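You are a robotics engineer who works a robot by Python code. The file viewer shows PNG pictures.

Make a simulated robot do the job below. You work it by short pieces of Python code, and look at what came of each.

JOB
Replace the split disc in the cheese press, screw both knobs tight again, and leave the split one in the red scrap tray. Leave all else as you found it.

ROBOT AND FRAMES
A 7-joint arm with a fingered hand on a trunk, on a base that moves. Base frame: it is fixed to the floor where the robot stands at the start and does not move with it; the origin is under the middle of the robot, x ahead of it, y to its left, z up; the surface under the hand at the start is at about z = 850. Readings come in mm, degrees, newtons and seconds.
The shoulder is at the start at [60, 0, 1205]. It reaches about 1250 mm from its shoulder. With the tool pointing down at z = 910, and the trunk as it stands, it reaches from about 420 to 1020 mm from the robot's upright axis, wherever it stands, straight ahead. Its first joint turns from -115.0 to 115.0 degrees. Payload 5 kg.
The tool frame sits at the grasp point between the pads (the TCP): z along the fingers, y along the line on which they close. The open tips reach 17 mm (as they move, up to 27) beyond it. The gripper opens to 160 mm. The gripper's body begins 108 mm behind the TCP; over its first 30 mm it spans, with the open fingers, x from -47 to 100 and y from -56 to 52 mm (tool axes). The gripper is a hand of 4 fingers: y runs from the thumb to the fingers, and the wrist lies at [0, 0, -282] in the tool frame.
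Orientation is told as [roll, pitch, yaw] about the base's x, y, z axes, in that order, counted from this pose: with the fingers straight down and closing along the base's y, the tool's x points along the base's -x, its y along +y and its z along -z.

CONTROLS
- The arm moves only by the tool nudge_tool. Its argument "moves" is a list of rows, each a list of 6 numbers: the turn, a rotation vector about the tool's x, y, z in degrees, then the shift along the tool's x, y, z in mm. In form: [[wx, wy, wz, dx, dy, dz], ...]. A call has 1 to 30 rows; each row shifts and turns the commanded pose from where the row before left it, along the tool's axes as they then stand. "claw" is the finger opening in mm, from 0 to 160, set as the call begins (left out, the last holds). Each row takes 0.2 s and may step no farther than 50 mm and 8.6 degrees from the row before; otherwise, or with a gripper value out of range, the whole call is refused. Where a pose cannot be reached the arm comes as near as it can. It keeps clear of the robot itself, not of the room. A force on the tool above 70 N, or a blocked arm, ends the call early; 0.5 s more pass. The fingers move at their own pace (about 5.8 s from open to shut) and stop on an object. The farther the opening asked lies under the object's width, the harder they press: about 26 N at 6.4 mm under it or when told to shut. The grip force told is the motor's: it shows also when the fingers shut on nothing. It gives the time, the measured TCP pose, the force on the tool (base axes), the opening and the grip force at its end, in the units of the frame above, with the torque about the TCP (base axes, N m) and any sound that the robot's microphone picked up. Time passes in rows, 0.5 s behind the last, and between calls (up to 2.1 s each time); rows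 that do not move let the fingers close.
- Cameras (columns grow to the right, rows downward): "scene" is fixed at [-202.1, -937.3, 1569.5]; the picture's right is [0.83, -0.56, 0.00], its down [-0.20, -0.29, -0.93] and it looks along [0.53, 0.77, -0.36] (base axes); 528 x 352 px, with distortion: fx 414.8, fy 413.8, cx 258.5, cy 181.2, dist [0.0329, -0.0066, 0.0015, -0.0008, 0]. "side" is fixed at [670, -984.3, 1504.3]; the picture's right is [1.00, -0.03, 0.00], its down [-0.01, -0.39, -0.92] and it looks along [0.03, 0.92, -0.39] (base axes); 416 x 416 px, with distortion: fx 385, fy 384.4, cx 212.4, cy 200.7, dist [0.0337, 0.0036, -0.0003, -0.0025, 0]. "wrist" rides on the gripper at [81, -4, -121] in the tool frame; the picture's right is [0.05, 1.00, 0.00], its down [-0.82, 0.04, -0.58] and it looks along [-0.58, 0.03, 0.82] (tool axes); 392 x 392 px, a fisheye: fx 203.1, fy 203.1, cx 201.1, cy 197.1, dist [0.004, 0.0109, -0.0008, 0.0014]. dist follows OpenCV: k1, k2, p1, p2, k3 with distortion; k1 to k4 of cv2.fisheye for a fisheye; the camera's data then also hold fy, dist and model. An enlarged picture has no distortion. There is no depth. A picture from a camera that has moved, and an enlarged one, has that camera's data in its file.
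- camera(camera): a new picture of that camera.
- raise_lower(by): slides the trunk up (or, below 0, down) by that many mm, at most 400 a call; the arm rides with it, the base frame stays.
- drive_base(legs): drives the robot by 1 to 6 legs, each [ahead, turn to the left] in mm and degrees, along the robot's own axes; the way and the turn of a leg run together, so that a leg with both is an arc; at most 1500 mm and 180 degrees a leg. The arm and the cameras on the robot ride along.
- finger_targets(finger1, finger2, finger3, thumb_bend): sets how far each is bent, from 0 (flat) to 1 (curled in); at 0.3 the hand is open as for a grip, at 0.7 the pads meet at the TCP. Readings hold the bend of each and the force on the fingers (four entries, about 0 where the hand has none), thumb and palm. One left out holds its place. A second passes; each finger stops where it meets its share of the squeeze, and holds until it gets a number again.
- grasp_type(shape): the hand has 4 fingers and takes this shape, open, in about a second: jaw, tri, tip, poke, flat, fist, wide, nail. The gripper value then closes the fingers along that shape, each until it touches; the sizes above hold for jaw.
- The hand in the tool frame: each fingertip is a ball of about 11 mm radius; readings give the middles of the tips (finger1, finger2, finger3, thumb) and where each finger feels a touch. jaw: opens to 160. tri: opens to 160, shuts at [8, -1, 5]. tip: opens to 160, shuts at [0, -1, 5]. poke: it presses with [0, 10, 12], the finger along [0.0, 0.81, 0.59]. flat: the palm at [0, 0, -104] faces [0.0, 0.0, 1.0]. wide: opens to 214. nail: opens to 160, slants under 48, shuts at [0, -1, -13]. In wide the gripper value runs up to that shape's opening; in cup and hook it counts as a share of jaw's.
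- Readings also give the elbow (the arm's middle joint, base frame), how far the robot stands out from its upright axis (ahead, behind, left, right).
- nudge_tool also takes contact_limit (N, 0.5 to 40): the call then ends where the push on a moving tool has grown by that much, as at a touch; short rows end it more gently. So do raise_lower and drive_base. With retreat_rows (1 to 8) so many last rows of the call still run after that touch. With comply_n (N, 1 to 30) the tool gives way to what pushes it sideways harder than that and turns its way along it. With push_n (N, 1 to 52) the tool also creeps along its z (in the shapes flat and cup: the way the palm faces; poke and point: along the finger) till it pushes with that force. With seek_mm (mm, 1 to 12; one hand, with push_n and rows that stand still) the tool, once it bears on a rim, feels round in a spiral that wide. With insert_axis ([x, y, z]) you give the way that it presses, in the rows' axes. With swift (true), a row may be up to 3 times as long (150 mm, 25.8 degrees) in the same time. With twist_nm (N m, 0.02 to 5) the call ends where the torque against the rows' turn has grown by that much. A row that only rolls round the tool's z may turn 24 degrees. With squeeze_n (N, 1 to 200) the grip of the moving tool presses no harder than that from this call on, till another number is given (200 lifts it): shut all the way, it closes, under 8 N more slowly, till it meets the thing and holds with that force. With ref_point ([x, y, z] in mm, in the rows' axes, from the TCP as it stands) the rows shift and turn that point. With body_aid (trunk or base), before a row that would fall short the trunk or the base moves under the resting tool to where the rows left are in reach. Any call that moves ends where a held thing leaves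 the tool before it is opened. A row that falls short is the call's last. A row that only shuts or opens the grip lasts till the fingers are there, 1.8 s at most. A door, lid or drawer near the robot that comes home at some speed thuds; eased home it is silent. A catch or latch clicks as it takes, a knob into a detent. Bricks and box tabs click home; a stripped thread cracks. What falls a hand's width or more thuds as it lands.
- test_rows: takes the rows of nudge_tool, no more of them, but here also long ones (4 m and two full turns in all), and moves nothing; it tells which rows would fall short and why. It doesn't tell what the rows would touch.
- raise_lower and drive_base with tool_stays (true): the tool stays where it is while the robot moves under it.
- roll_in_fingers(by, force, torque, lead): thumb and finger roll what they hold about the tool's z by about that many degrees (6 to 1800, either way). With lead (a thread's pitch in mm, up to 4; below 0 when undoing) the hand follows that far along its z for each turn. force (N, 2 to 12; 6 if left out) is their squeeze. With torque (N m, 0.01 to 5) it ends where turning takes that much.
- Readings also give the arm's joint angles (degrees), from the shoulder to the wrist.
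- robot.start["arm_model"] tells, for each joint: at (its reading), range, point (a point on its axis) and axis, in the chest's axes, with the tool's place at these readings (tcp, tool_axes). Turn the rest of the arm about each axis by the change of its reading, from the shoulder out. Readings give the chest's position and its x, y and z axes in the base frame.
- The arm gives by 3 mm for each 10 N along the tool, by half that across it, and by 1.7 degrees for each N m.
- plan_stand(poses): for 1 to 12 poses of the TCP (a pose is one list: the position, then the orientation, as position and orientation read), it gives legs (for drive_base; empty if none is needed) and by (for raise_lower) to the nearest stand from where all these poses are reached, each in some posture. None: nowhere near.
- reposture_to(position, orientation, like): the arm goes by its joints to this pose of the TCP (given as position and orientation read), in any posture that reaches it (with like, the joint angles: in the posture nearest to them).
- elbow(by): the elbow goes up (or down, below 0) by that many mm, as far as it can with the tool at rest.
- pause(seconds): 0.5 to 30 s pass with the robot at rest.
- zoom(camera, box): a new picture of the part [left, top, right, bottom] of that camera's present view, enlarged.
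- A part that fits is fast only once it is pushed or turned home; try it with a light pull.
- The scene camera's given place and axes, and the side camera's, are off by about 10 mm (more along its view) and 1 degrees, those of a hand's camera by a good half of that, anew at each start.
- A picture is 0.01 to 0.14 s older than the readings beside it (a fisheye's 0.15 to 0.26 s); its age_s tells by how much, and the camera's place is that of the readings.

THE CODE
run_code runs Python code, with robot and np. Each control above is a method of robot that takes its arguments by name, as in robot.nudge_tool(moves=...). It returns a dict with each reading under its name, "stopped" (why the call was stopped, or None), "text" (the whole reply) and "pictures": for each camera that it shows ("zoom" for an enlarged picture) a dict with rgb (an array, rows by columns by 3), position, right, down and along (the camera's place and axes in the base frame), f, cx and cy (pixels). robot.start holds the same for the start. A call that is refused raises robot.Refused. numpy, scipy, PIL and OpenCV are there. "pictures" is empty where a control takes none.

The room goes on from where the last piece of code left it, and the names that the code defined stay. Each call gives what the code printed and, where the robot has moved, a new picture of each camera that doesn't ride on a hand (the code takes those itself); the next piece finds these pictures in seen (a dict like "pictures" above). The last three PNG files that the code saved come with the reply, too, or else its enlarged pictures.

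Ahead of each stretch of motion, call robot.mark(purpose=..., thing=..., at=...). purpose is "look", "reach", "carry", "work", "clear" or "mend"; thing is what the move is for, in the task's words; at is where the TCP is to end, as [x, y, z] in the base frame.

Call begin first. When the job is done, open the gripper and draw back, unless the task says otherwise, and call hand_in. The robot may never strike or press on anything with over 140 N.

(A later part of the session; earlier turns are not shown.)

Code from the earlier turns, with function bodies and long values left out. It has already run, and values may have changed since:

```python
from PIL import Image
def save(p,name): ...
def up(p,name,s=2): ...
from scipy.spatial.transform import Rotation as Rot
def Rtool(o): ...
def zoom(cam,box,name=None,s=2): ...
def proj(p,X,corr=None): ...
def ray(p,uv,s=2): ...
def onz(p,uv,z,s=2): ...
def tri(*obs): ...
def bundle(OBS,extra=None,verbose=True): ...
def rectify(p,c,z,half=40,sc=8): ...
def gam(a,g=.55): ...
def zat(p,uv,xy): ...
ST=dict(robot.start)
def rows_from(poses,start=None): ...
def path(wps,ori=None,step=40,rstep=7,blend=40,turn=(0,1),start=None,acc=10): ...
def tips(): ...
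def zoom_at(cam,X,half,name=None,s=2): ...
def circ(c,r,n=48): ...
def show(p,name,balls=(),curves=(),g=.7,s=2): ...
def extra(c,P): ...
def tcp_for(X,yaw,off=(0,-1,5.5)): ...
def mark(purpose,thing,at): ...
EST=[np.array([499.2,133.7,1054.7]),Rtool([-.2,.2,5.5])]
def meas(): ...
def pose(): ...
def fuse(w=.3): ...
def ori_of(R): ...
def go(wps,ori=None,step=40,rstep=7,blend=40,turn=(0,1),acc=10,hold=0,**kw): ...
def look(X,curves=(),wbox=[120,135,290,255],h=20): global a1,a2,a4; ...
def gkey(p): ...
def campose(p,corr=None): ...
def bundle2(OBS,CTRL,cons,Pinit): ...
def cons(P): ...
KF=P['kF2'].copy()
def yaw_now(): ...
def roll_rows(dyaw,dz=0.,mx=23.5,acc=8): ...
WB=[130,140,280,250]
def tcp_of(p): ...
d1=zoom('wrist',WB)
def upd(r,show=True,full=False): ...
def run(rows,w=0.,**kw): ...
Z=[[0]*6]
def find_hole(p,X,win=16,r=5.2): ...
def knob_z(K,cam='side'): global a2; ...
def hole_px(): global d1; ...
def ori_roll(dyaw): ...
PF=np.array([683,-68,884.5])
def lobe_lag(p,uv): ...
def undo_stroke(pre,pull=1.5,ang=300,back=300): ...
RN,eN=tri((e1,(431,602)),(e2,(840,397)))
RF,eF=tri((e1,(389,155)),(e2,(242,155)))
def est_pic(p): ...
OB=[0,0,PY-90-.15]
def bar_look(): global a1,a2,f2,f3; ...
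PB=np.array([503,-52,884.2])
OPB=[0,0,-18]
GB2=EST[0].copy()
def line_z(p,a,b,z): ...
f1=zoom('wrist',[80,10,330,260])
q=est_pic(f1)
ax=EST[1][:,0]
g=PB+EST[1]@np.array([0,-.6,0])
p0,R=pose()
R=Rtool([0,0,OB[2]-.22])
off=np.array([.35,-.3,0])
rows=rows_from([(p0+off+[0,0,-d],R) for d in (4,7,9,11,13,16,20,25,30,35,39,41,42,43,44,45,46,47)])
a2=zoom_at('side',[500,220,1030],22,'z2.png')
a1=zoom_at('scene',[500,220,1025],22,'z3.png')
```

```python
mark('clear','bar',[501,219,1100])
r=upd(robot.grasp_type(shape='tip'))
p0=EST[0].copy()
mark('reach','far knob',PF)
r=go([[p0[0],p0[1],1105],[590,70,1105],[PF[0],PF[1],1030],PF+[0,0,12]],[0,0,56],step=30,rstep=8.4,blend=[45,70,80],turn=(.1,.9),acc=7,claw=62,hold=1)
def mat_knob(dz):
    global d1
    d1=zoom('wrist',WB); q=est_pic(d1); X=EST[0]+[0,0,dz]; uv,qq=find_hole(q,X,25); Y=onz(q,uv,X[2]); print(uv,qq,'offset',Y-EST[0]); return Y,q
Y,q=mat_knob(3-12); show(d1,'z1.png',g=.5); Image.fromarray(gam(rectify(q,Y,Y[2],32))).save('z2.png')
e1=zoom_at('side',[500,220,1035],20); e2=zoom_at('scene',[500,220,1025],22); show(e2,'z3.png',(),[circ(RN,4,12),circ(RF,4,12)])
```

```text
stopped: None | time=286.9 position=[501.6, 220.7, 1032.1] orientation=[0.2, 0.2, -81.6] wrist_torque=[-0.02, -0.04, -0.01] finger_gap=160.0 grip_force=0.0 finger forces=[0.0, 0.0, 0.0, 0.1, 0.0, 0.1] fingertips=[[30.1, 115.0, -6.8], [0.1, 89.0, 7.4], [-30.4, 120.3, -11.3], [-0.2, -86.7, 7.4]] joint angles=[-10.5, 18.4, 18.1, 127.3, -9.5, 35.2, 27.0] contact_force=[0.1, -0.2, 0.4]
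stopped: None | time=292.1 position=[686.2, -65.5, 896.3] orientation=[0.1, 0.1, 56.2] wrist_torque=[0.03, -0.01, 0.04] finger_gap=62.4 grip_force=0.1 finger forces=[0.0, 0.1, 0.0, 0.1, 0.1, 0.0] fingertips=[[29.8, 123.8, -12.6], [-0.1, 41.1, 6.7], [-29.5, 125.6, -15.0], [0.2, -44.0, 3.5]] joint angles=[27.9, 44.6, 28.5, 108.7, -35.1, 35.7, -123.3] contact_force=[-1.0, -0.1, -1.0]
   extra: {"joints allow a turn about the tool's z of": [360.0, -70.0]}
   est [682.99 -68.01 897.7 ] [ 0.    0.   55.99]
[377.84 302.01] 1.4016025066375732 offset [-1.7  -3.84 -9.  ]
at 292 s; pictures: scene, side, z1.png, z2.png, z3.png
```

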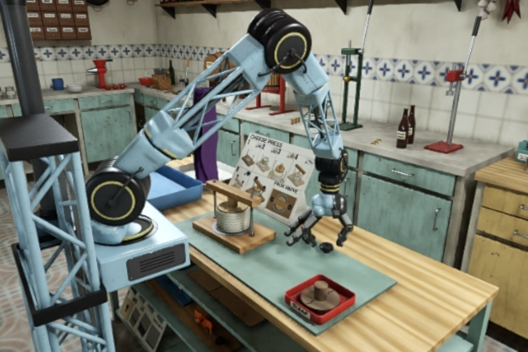

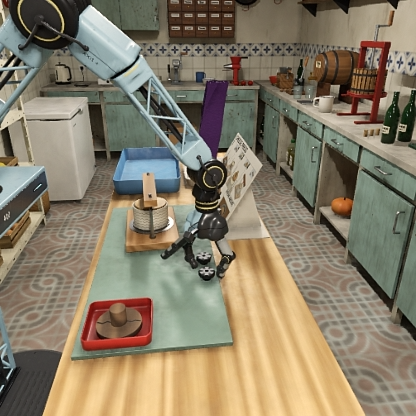

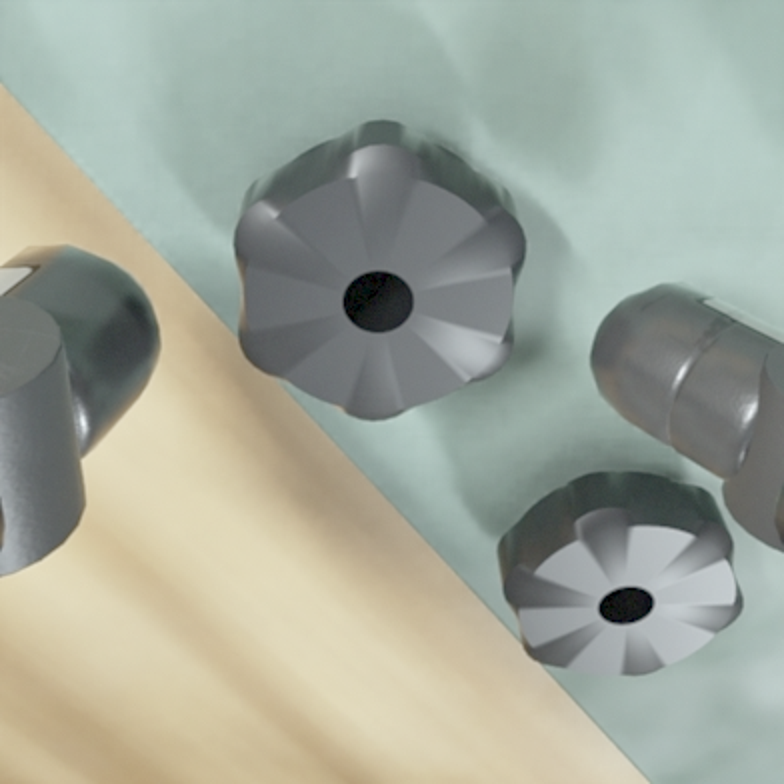

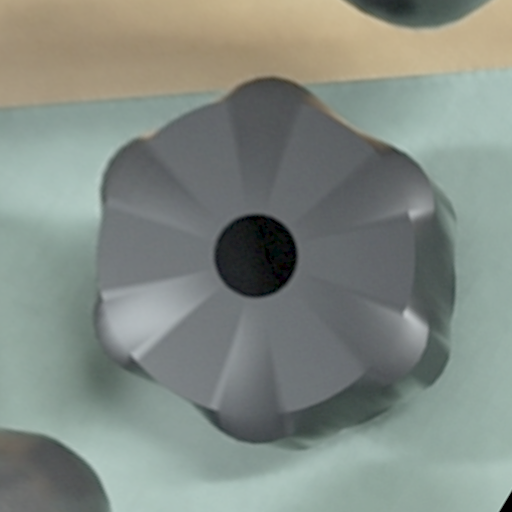

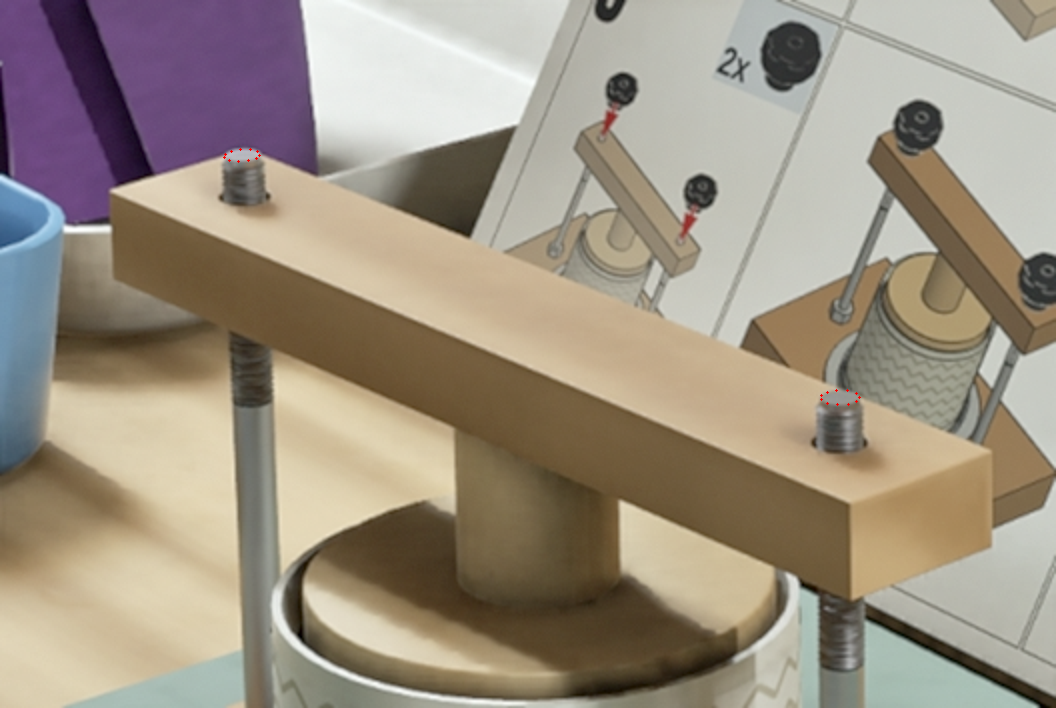

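```python
g=EST[0]+[-2.1,-4.7,-11.3]
go([g],[0,0,56],step=5,acc=3,show=False)
uv,q,t=hole_px(); print(uv,q,ST['position'],ST['contact_force'])
dx=float(np.clip((377-uv[1])/6*.8,-1.5,1.5)); dy=float(np.clip((uv[0]-381)/7.2*.8,-1.5,1.5))
r=run([[0,0,0,dx,dy,0]]+Z*5,claw=34,squeeze_n=14); print(hole_px())
EST[0]=.5*(meas()[0]+tcp_of(d1)[0])+[-1,0,.6]
mark('carry','far knob',[RF[0],RF[1],1062])
p0=EST[0].copy()
r=go([[p0[0],p0[1],1040],[600,100,1118],[RF[0],RF[1],1122],[RF[0],RF[1],1072]],[0,0,114],step=34,rstep=7,blend=[90,80,40],turn=(.15,.9),acc=7,hold=1)
def held_knob(Rr):
    global a1,a2
    X=EST[0]+[0,0,3]; a2=zoom_at('side',Rr+[0,0,18],20); a1=zoom_at('scene',Rr+[0,0,18],16)
    u2,q2=find_hole(a2,X,14); u1,q1=find_hole(a1,X,14); K,e=tri((a1,u1),(a2,u2)); print('knob top',K,e,round(q1,2),round(q2,2),'vs rod',K-Rr)
    for p,n in ((a1,'z1.png'),(a2,'z2.png')): show(p,n,(),[circ(Rr,4,12),circ(K,5.2,12),circ(K-[0,0,25.7],12,24)])
    print(hole_px()[:2]); show(d1,'z3.png',g=.5)
    return K
K=held_knob(RF)
```

```text
[380.22 386.57] 1.37 [682.2, -72.3, 884.9] [0.8, -0.3, -0.1]
stopped: None | time=294.9 position=[684.0, -69.5, 884.4] orientation=[0.1, 0.1, 56.2] mean force=[-0.07, 0.17, 0.12] wrist_torque=[-0.06, 0.01, 0.01] finger_gap=40.6 grip_force=14.6 finger forces=[0.0, 12.3, 0.0, 0.0, 12.5, 0.0] fingertips=[[29.6, 105.3, -0.2], [-0.1, 30.0, 6.0], [-29.7, 103.8, 0.2], [-0.1, -32.4, 2.9]] joint angles=[27.8, 45.5, 27.7, 108.8, -35.8, 34.7, -123.1]
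   extra: {'touch': [None, [-1.1, 22.0, 6.6], None, [-1.6, -23.8, 4.5]], "joints allow a turn about the tool's z of": [360.0, -70.0]}
   est [681.67 -71.7  886.4 ] [ 0.  0. 56.]
(array([378.12, 401.45]), 1.42, array([684.36, -70.83, 885.12]))
stopped: None | time=300.2 position=[485.2, 316.1, 1069.8] orientation=[0.1, -0.1, 113.9] wrist_torque=[-0.01, 0.01, 0.04] finger_gap=40.6 grip_force=13.8 finger forces=[0.0, 12.5, 0.0, 0.1, 12.5, 0.0] fingertips=[[30.5, 95.7, 3.8], [-0.1, 30.0, 6.0], [-29.8, 94.8, 3.5], [-0.1, -32.4, 2.9]] joint angles=[10.0, 27.7, 56.7, 120.7, -31.4, 47.8, -138.3] contact_force=[0.4, 0.7, 0.1]
   extra: {'touch': [None, [-1.9, 22.5, 6.3], None, [-2.1, -23.2, 3.5]], "joints allow a turn about the tool's z of": [360.0, -60.0]}
   est [ 485.71  318.39 1072.  ] [  0.   0. 114.]
knob top [ 483.3   319.74 1075.02] [0.13, 0.13] 1.35 1.61 vs rod [-2.4   1.36 31.17]
(array([377.46, 401.57]), 1.34)
at 300 s; pictures: scene, side, z1.png, z2.png, z3.png
```

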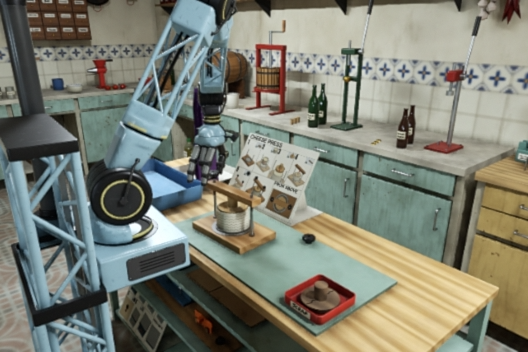

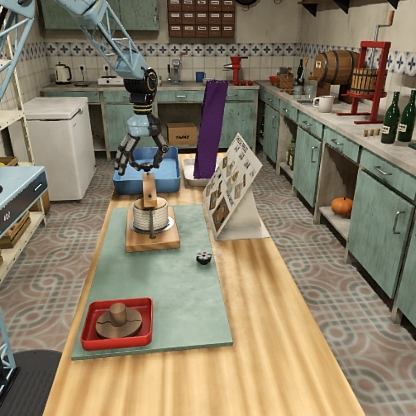

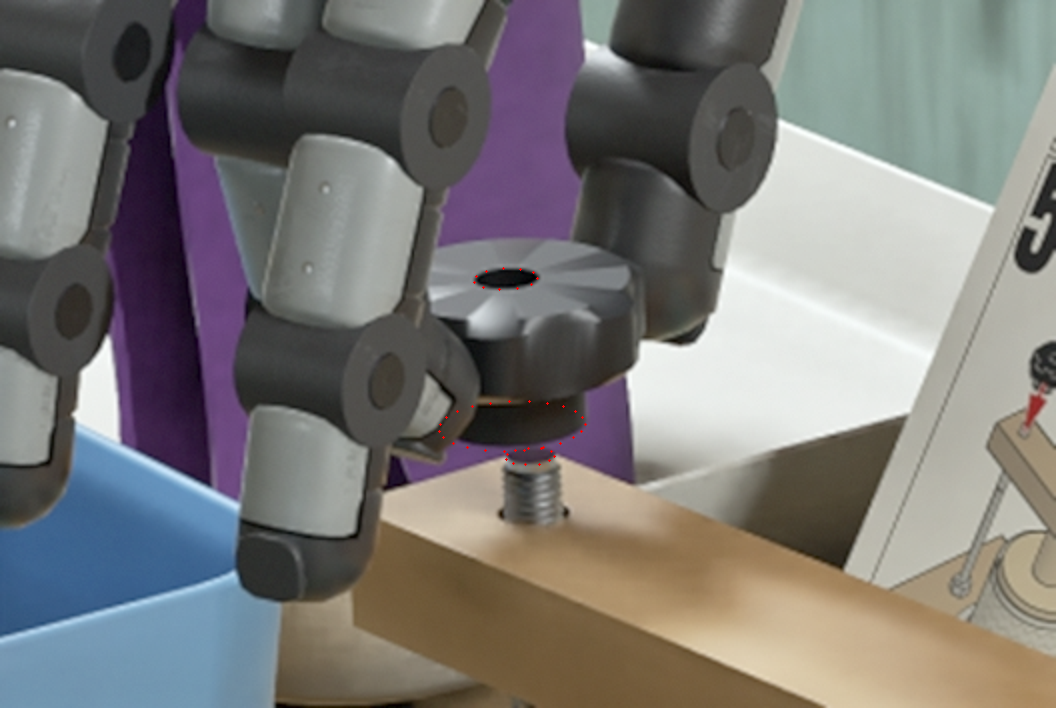

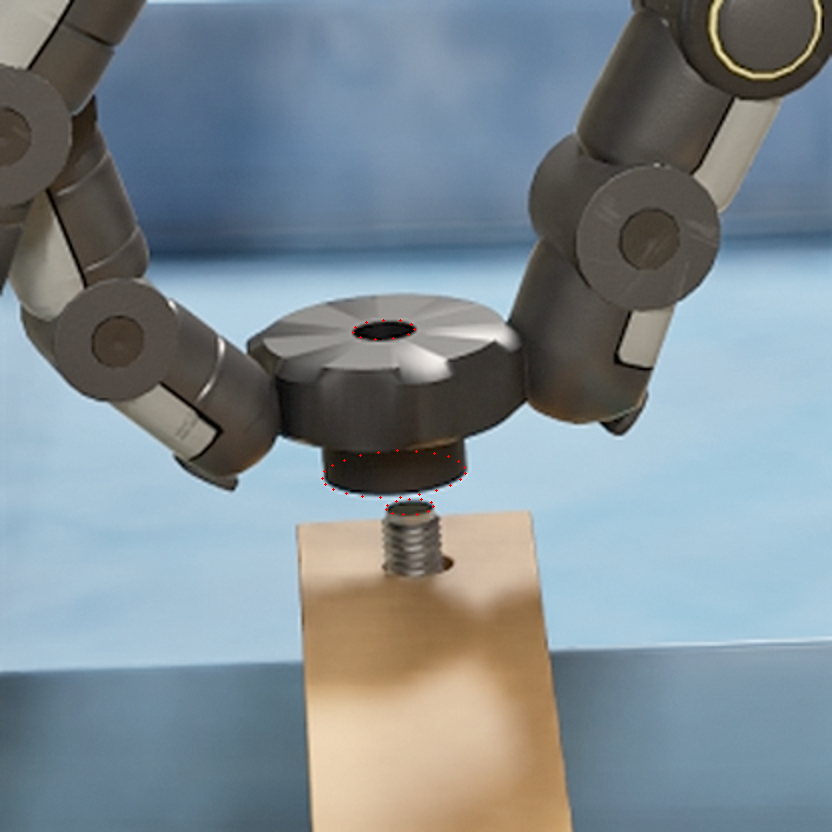

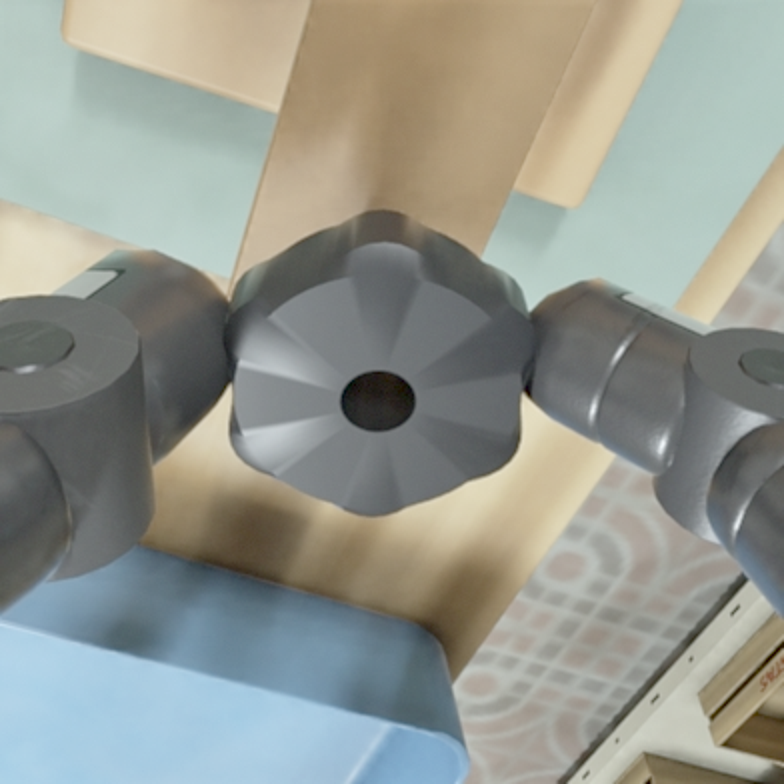

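```python
p0,R=pose(); off=np.array([2.35,-1.0,0])
rows=rows_from([(p0+off+[0,0,-d],R) for d in (2,4,5,6,7,8,9,10,11,12,13)])
r=run(rows,contact_limit=3); EST[1]=R; EST[0]=np.r_[(p0+off)[:2],EST[0][2]+1.5]
K=held_knob(RF)
```

```text
stopped: stopped in row 10: the force on the tool changed by as much as was asked; the commanded pose now lies on the row's line, as far along as the tool got | time=302.7 position=[487.9, 315.8, 1061.8] orientation=[0.2, -0.1, 113.9] wrist_torque=[-0.02, 0.04, 0.0] finger_gap=40.7 grip_force=14.4 finger forces=[0.0, 13.2, 0.1, 0.1, 12.7, 0.0] fingertips=[[30.5, 95.7, 3.8], [-0.1, 30.0, 6.0], [-29.8, 94.8, 3.5], [-0.1, -32.4, 2.9]] joint angles=[9.3, 28.6, 55.7, 120.8, -32.5, 47.1, -137.7] contact_force=[-1.2, -1.4, -2.2]
   extra: {'touch': [None, [-2.5, 22.3, 6.3], None, [-1.8, -23.5, 4.8]], "joints allow a turn about the tool's z of": [360.0, -60.0], 'stopped in row 10': "the force on the tool changed by as much as was asked; the commanded pose now lies on the row's line, as far along as the tool got"}
   est [ 487.9  315.8 1061.8] [  0.2  -0.1 113.9]
knob top [ 485.72  318.39 1065.01] [0.13, 0.13] 1.29 1.64 vs rod [ 0.01  0.01 21.16]
(array([377.35, 401.01]), 1.44)
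at 303 s; pictures: scene, side, z1.png, z2.png, z3.png
```

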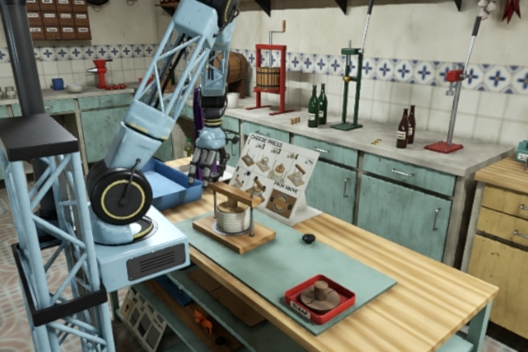

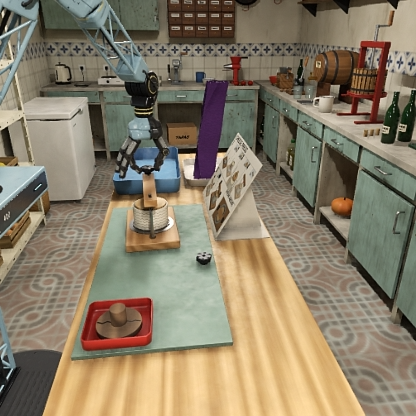

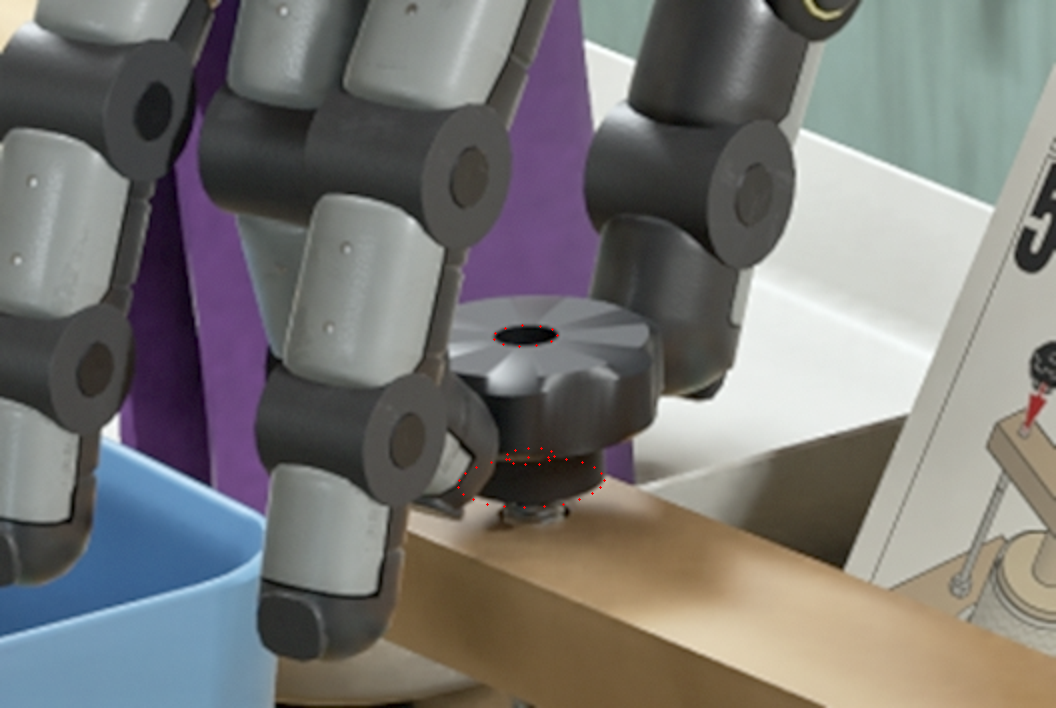

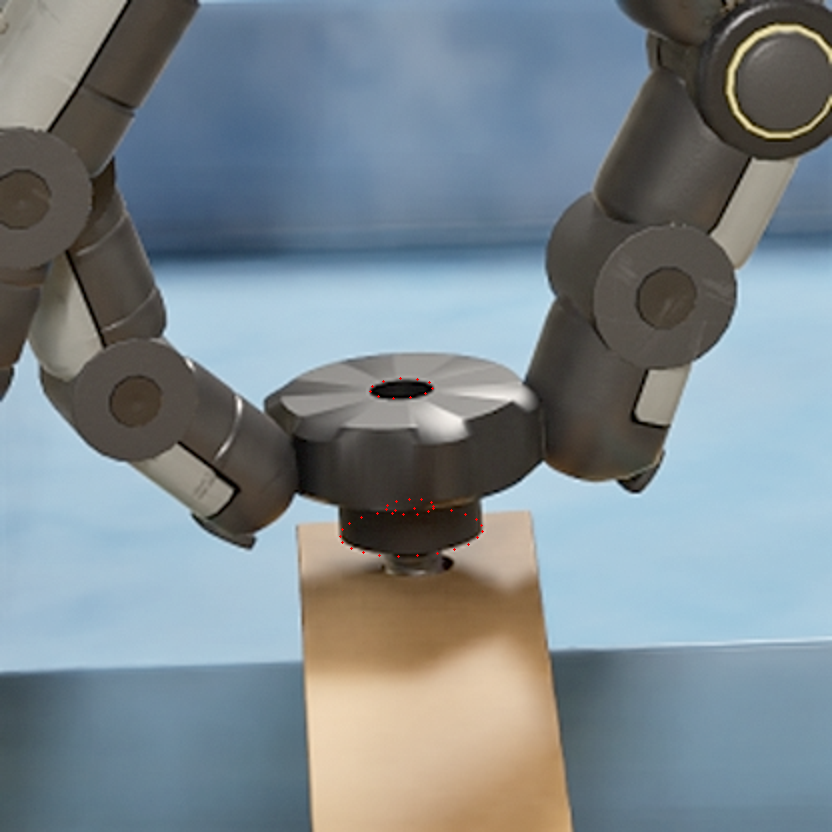

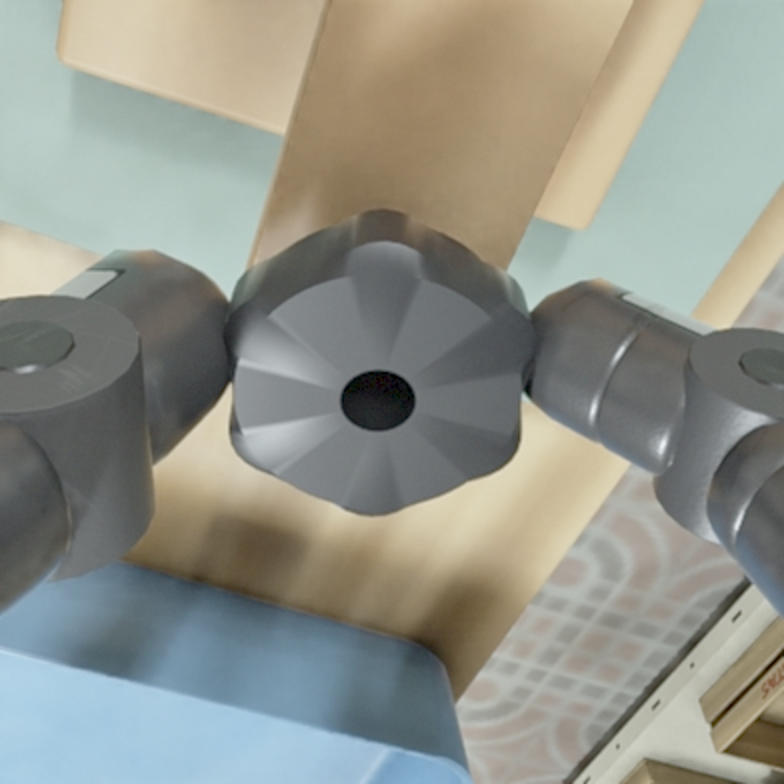

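```python
def ecc_rows(dyaw,dz,e,mx=8.4,acc=4.2,press=0.):
    p0,R=pose(); e=np.array([e[0],e[1],0.]); c=p0+R@e; out=[]; a=0; z=press
    for row in roll_rows(dyaw,dz,mx,acc):
        a+=row[2]; z+=row[5]; Q=R@Rot.from_rotvec([0,0,np.radians(a)]).as_matrix(); out.append((c-Q@e+R[:,2]*z,Q))
    return rows_from(out)
E=(-4.2,-.55); EST[0]=np.array([RF[0],RF[1],1062.])-EST[1]@np.array([*E,0])
mark('work','far knob',[RF[0],RF[1],1056])
r=run(ecc_rows(-120,-.5,E,press=1.1)+Z*3,twist_nm=.25)
print(hole_px()[:2]); print(knob_z(RF+[0,0,20.5],'scene')); show(a2,'z1.png',(),[circ(RN,4,12)]); show(d1,'z2.png',g=.5)
```

```text
stopped: None | time=306.5 position=[483.4, 321.3, 1059.5] orientation=[0.2, 0.0, -6.0] mean force=[2.65, -2.46, -2.61] wrist_torque=[0.02, 0.0, 0.07] finger_gap=41.2 grip_force=14.1 finger forces=[0.0, 11.3, 0.1, 0.1, 13.6, 0.1] fingertips=[[30.5, 95.7, 3.8], [-0.3, 28.8, 5.5], [-29.8, 94.8, 3.5], [-0.1, -32.4, 2.9]] joint angles=[-13.6, 20.2, 27.3, 121.2, -13.6, 41.4, -34.1]
   extra: {'touch': [None, [-2.0, 22.0, 6.7], None, [-2.3, -23.9, 4.3]], "joints allow a turn about the tool's z of": [280.0, -180.0]}
   est [ 481.58  319.36 1060.4 ] [ 0.  0. -6.]
(array([373.58, 402.97]), 0.83)
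(array([ 484.71,  318.93, 1069.4 ]), 0.12766669690608978)
at 307 s; pictures: scene, side, z1.png, z2.png
```

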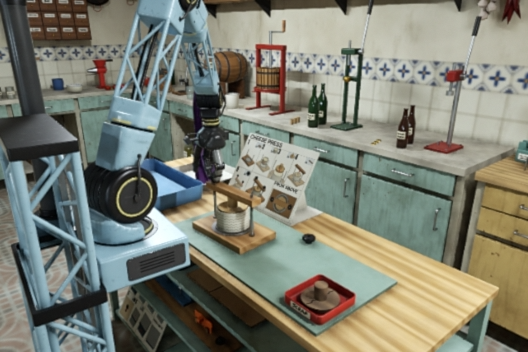

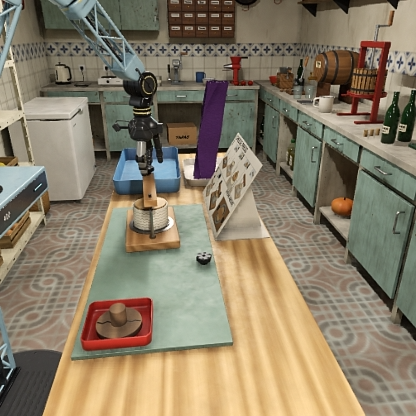

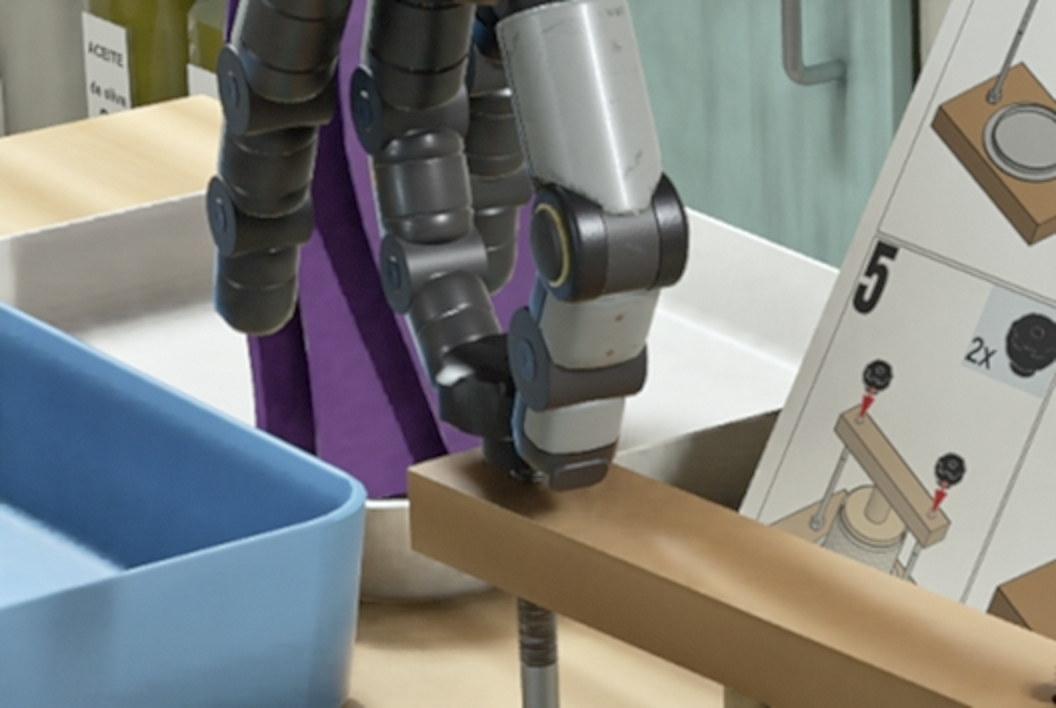

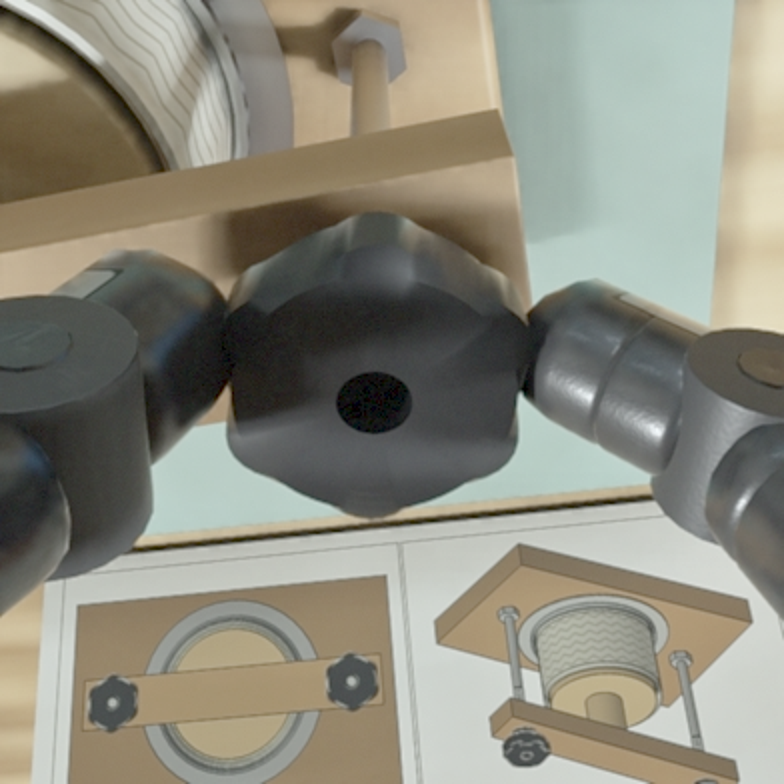

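```python
rows=ecc_rows(-180,-.75,(-3.6,-.4),press=.5); d=EST[1].T@np.array([.7,-.9,0]); rows[0][3]+=float(d[0]); rows[0][4]+=float(d[1])
r=run(rows+Z*3,twist_nm=.25)
print(hole_px()[:2]); print(knob_z(RF+[0,0,20],'scene')); show(a2,'z1.png',(),[circ(RN,4,12)]); show(d1,'z2.png',g=.5)
```

```text
stopped: None | time=311.8 position=[488.7, 319.0, 1059.5] orientation=[0.2, 0.2, 174.2] mean force=[1.99, 0.58, -2.41] wrist_torque=[-0.07, 0.02, -0.02] finger_gap=41.2 grip_force=14.4 finger forces=[0.0, 13.0, 0.0, 0.1, 13.8, 0.0] fingertips=[[30.5, 95.7, 3.8], [0.7, 29.5, 5.6], [-29.8, 94.8, 3.5], [-0.1, -32.4, 2.9]] joint angles=[-46.4, 19.1, -11.3, 120.6, 5.2, 40.8, 127.4]
   extra: {'touch': [None, [-1.9, 23.1, 5.6], None, [-1.8, -22.9, 3.1]], "joints allow a turn about the tool's z of": [100.0, -360.0]}
   est [ 489.35  316.91 1059.16] [  0.     0.   173.99]
(array([378.43, 401.86]), 0.3)
(array([ 480.02,  321.46, 1060.38]), 0.2840183973312378)
at 312 s; pictures: scene, side, z1.png, z2.png
```

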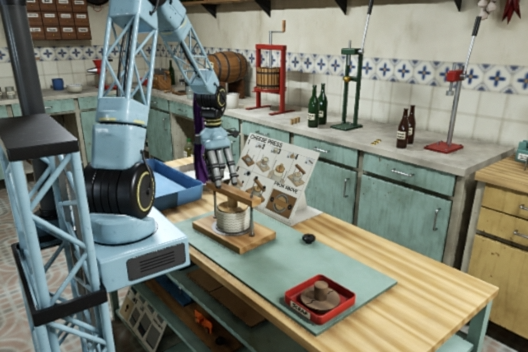

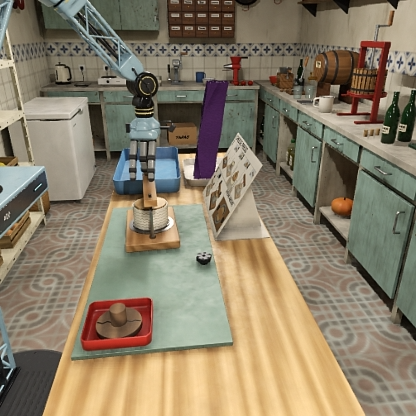

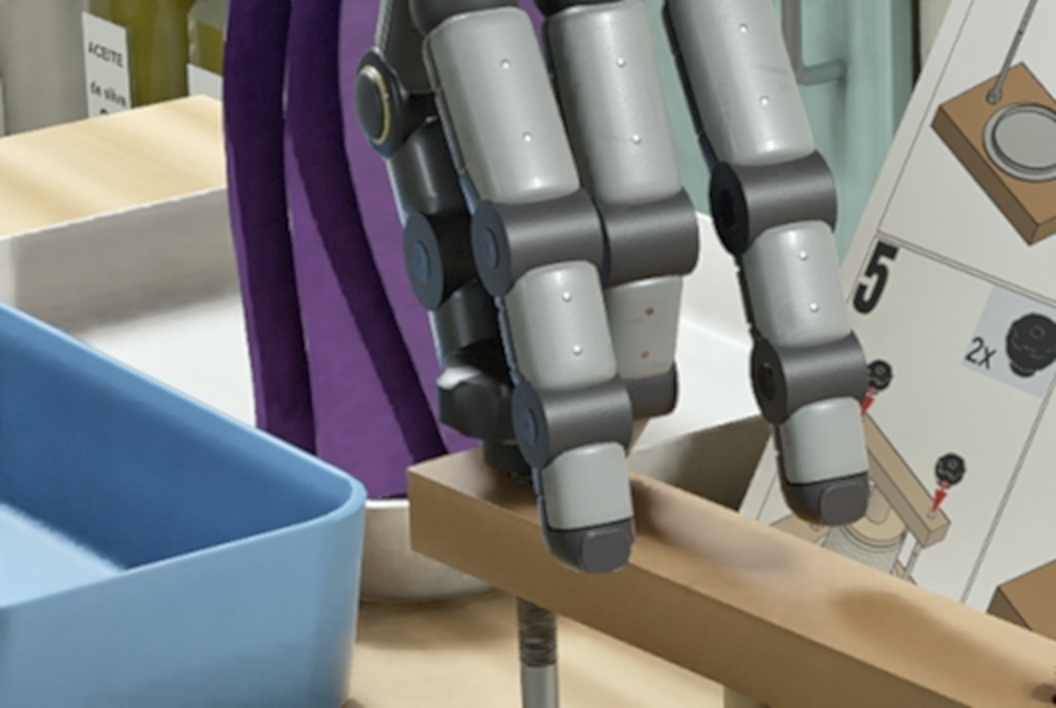

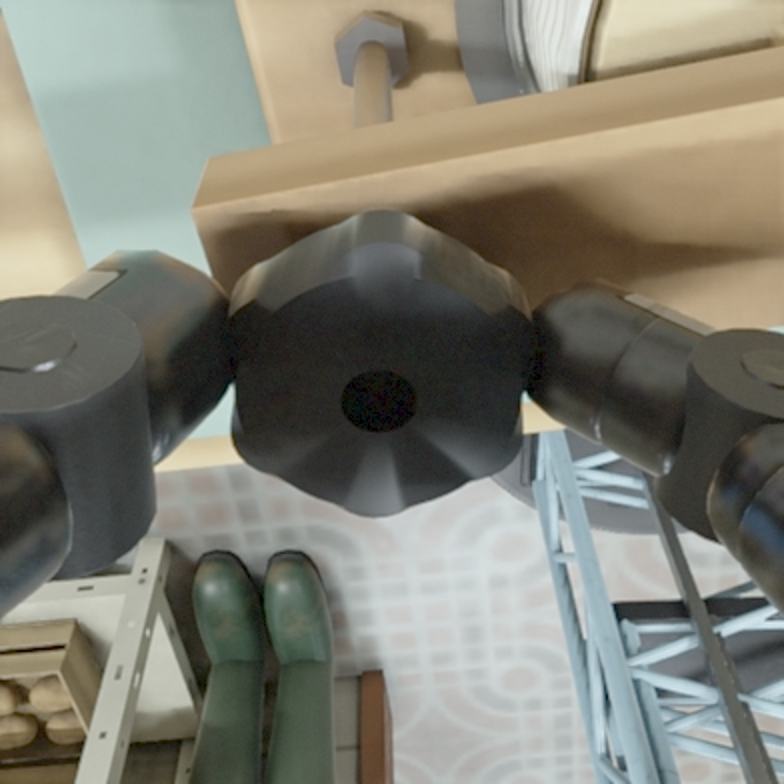

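```python
def rewind(Rr,zk,ang=300,shift=(0,0,0)):
    r=run(Z*2+[[0,0,0,*shift]]+roll_rows(ang)+Z,claw=60,show=False); assert not r['stopped']
    K,q=knob_z(np.r_[Rr[:2],zk]); uv,qq,t=hole_px(); print('back',r['position'],r['joint angles'][6],uv,qq,'knob',K,round(q,2))
    return K,uv
def regrip(uv,sq=14,claw=34):
    dx=float(np.clip((377-uv[1])/6*.6,-1,1)); dy=float(np.clip((uv[0]-381)/7.2*.6,-1,1))
    r=run([[0,0,0,dx,dy,0]]+Z*3,claw=claw,squeeze_n=sq,show=False)
    print('grip',r['finger_gap'],r['grip_force'],r['mean force'],round(dx,2),round(dy,2))
def stroke(ang=300,tw=.3,mx=23.5,acc=8):
    r=run(roll_rows(-ang,dz=-1.5*ang/360,mx=mx,acc=acc)+Z*2,show=False,twist_nm=tw)
    print('end',r['stopped'],r['time'],r.get('mean force',r['contact_force']),r['wrist_torque'],r['finger_gap'],r['position'],r['orientation'],hole_px()[0])
    return r
K,uv=rewind(RF,1063.75,shift=(-3.4,-.6,.3)); EST[0][:2]=RF[:2]
for i in range(3):
    assert abs(K[2]-(1063.75-1.25*i))<.6 and abs(K[0]-RF[0])<1.5
    regrip(uv); r=stroke()
    if r['stopped'] or np.hypot(*r['mean force'][:2])>5: break
    K,uv=rewind(RF,K[2]-1.25)
show(a2,'z1.png',(),[circ(KF,5.2,12)]); show(d1,'z2.png',g=.5)
```

```text
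back [486.8, 318.7, 1059.7] -137.9 [382.97 376.29] 1.54 knob [ 485.51  318.36 1063.67] 1.61
grip 43.2 13.6 [-0.78, -0.65, -0.09] 0.07 0.16
end None 323.1 [-0.14, -1.09, -0.04] [0.0, 0.01, 0.04] 42.6 [484.9, 318.8, 1058.1] [-0.1, 0.1, 174.3] [383.07 378.1 ]
back [484.5, 319.2, 1058.5] -137.3 [376.7  376.36] 1.5 knob [ 485.51  318.36 1062.42] 1.58
grip 43.0 13.9 [0.0, 0.67, 0.05] 0.06 -0.36
end None 334.2 [-0.04, -0.62, 0.16] [-0.07, -0.05, 0.02] 42.9 [485.5, 319.0, 1056.9] [-0.1, 0.1, 174.2] [381.08 379.71]
back [486.7, 319.1, 1055.0] -137.9 [382.78 376.97] 1.48 knob [ 485.5   318.36 1061.2 ] 1.61
grip 43.0 14.0 [-0.64, -0.55, 0.07] 0.0 0.15
end None 345.5 [-0.31, -1.3, 0.36] [0.02, -0.01, 0.07] 42.5 [486.6, 318.4, 1055.3] [0.0, 0.0, 174.0] [383.18 380.01]
back [486.6, 318.9, 1055.5] -137.2 [381.81 380.69] 1.49 knob [ 485.49  318.35 1059.94] 1.62
at 351 s; pictures: scene, side, z1.png, z2.png
```

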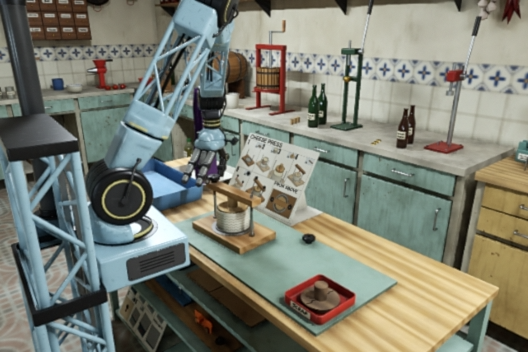

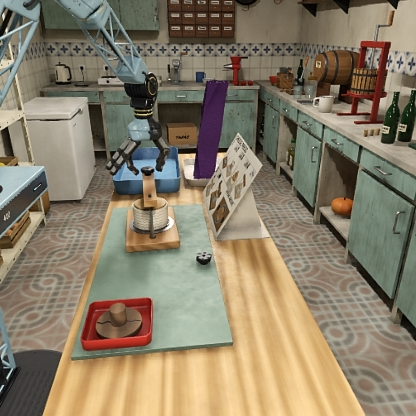

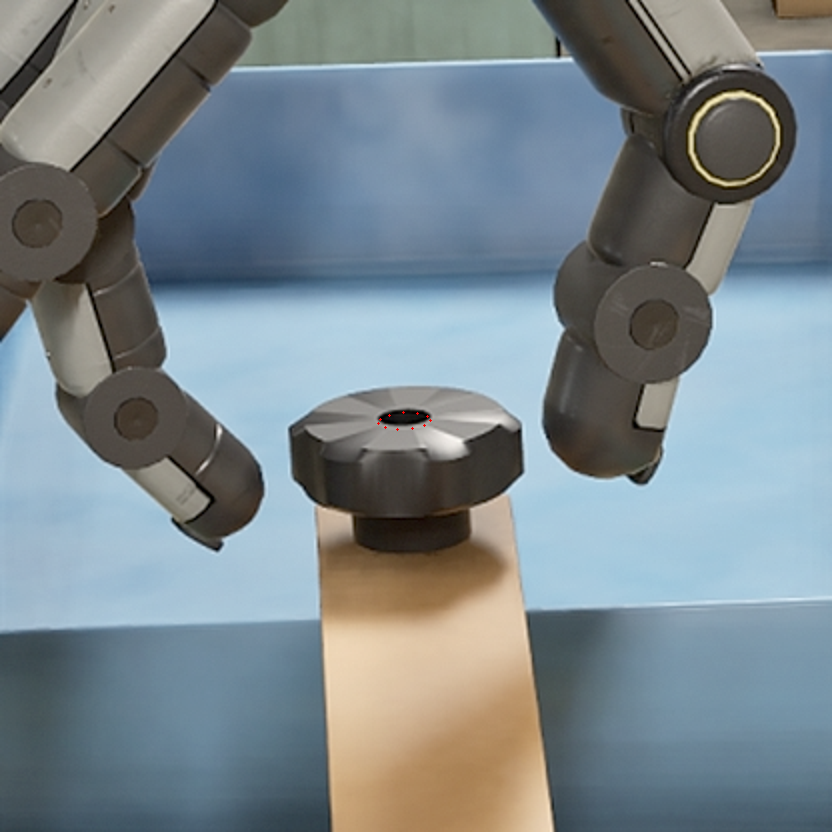

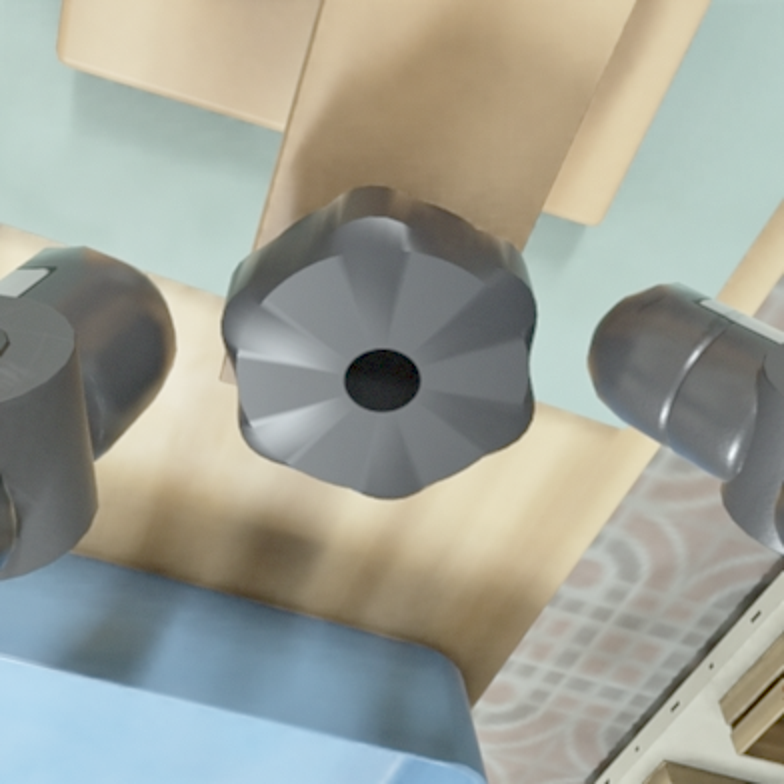

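```python
regrip(uv,sq=24,claw=32)
r=stroke(185,tw=.25,mx=18,acc=6)
if not r['stopped']: r=stroke(45,tw=.35,mx=4,acc=2)
show(d1,'z2.png',g=.5); e2=zoom_at('scene',[500,220,1025],22); show(e2,'z3.png',(),[circ(RN,4,12),circ(KF,5.2,12)])
print(knob_z(KF)); show(a2,'z1.png',(),[circ(KF,5.2,12)])
```

```text
grip 41.4 23.6 [0.7, -0.44, -0.08] -0.37 0.07
end None 355.9 [1.25, 0.25, -0.03] [-0.06, 0.01, 0.05] 40.6 [485.8, 319.2, 1053.6] [0.1, 0.0, -70.9] [384.76 383.75]
end None 359.5 [-0.55, -0.72, 0.31] [-0.01, -0.05, 0.14] 40.6 [485.8, 319.5, 1053.7] [0.0, -0.2, -115.4] [385.64 384.54]
(array([ 485.51,  318.33, 1059.04]), 1.6224626302719116)
at 360 s; pictures: scene, side, z2.png, z3.png, z1.png
```

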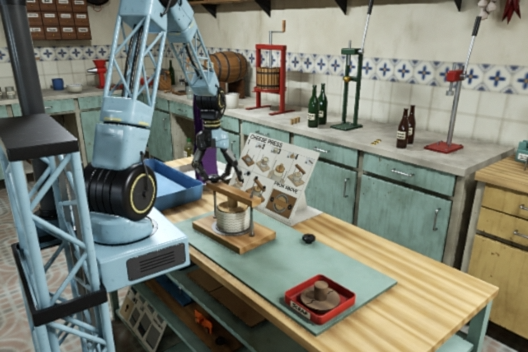

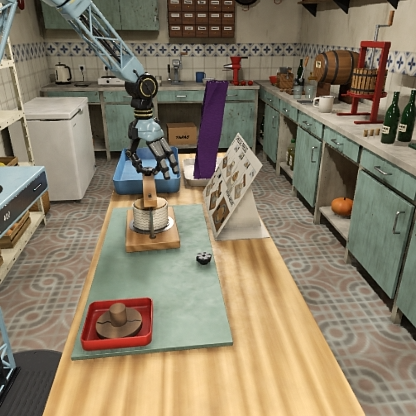

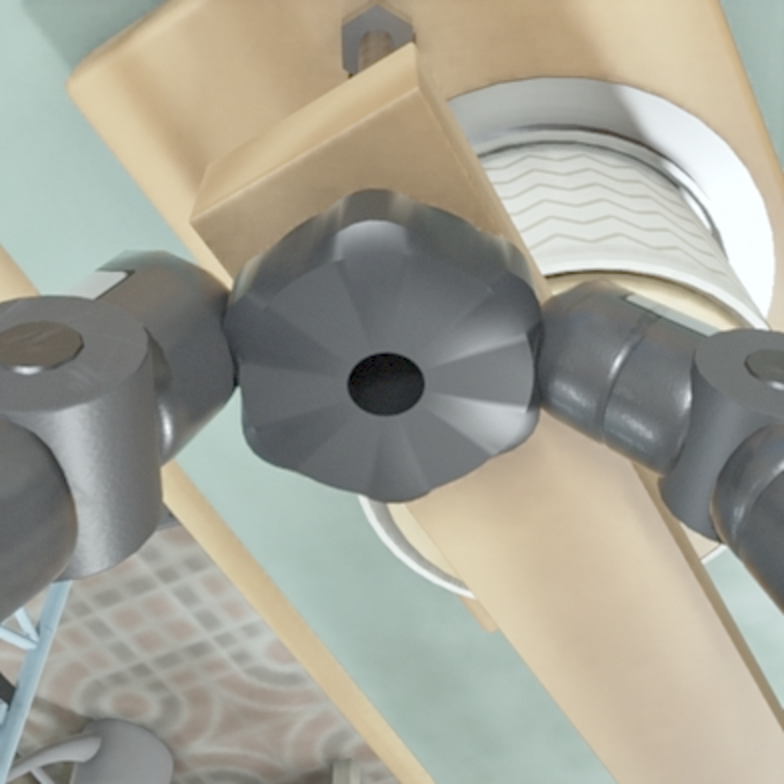

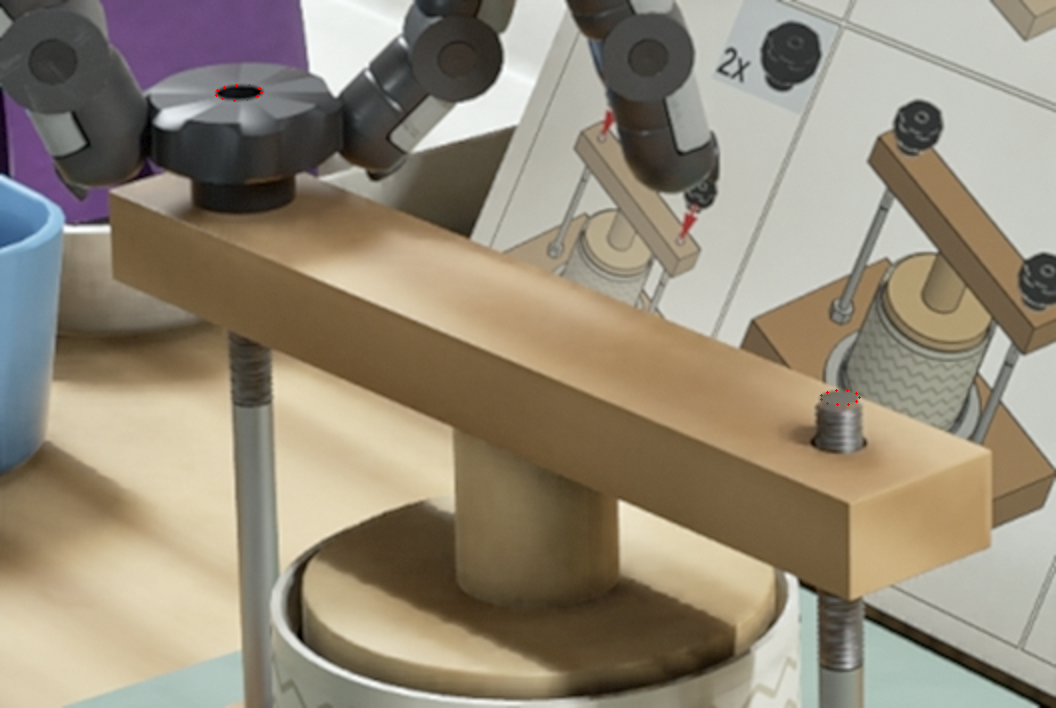

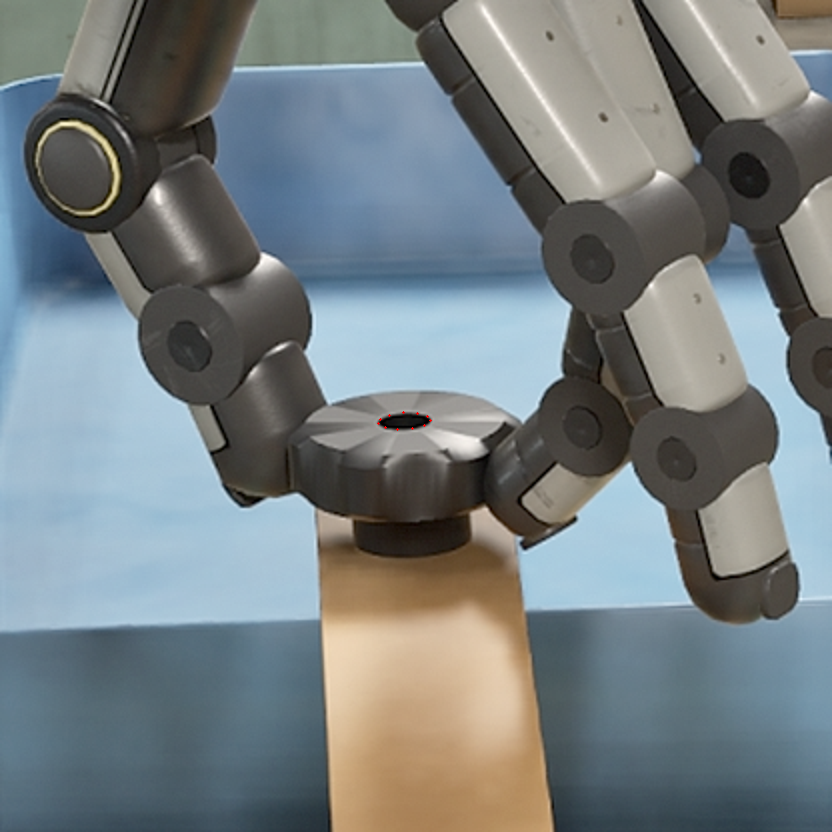

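```python
r=stroke(24,tw=.35,mx=2,acc=1)
show(d1,'z2.png',g=.5); e2=zoom_at('scene',[500,220,1025],22); show(e2,'z3.png',(),[circ(RN,4,12),circ(KF,5.2,12)])
print(knob_z(KF)); show(a2,'z1.png',(),[circ(KF,5.2,12)]); print(r['text'])
```

```text
end None 364.0 [0.16, 0.88, 0.05] [0.02, 0.01, 0.39] 40.6 [487.8, 319.8, 1052.8] [0.2, 0.0, -139.1] [384.84 386.46]
(array([ 485.5 ,  318.33, 1058.94]), 1.6439437866210938)
time: 364.0
position: [487.8, 319.8, 1052.8]
orientation: [0.2, 0.0, -139.1]
contact_force: [0.8, 1.4, 0.8]
mean force: [0.16, 0.88, 0.05]
wrist_torque: [0.02, 0.01, 0.39]
finger_gap: 40.6
grip_force: 23.7
shape: tip
bend: [0.27, 0.6, 0.27, 0.6]
finger forces: [0.0, 20.8, 0.0, 0.0, 21.2, 0.0]
fingertips: [[30.3, 94.3, 4.8], [0.3, 30.6, 6.5], [-30.1, 93.8, 5.6], [0.1, -31.0, 4.1]]
touch: [-, [0.1, 23.3, 6.0], -, [0.3, -22.4, 3.3]]
joint angles: [-39.3, 19.1, -2.8, 121.0, 1.3, 39.9, 84.6]
elbow: [217.8, 126.6, 1659.9]
joints allow a turn about the tool's z of: [140.0, -320.0]
trunk travel left (down, up): [-559.0, 431.0]
robot x, y, heading: [0.7, 0.7, 0.1]
stands out: [588.0, 310.0, 402.0, 350.0]
chest position: [0.8, -0.4, 1204.0]
chest axes: [[1.0, 0.0001, -0.0002], [-0.0001, 1.0, -0.0004], [0.0002, 0.0004, 1.0]]
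at 364 s; pictures: scene, side, z2.png, z3.png, z1.png
```

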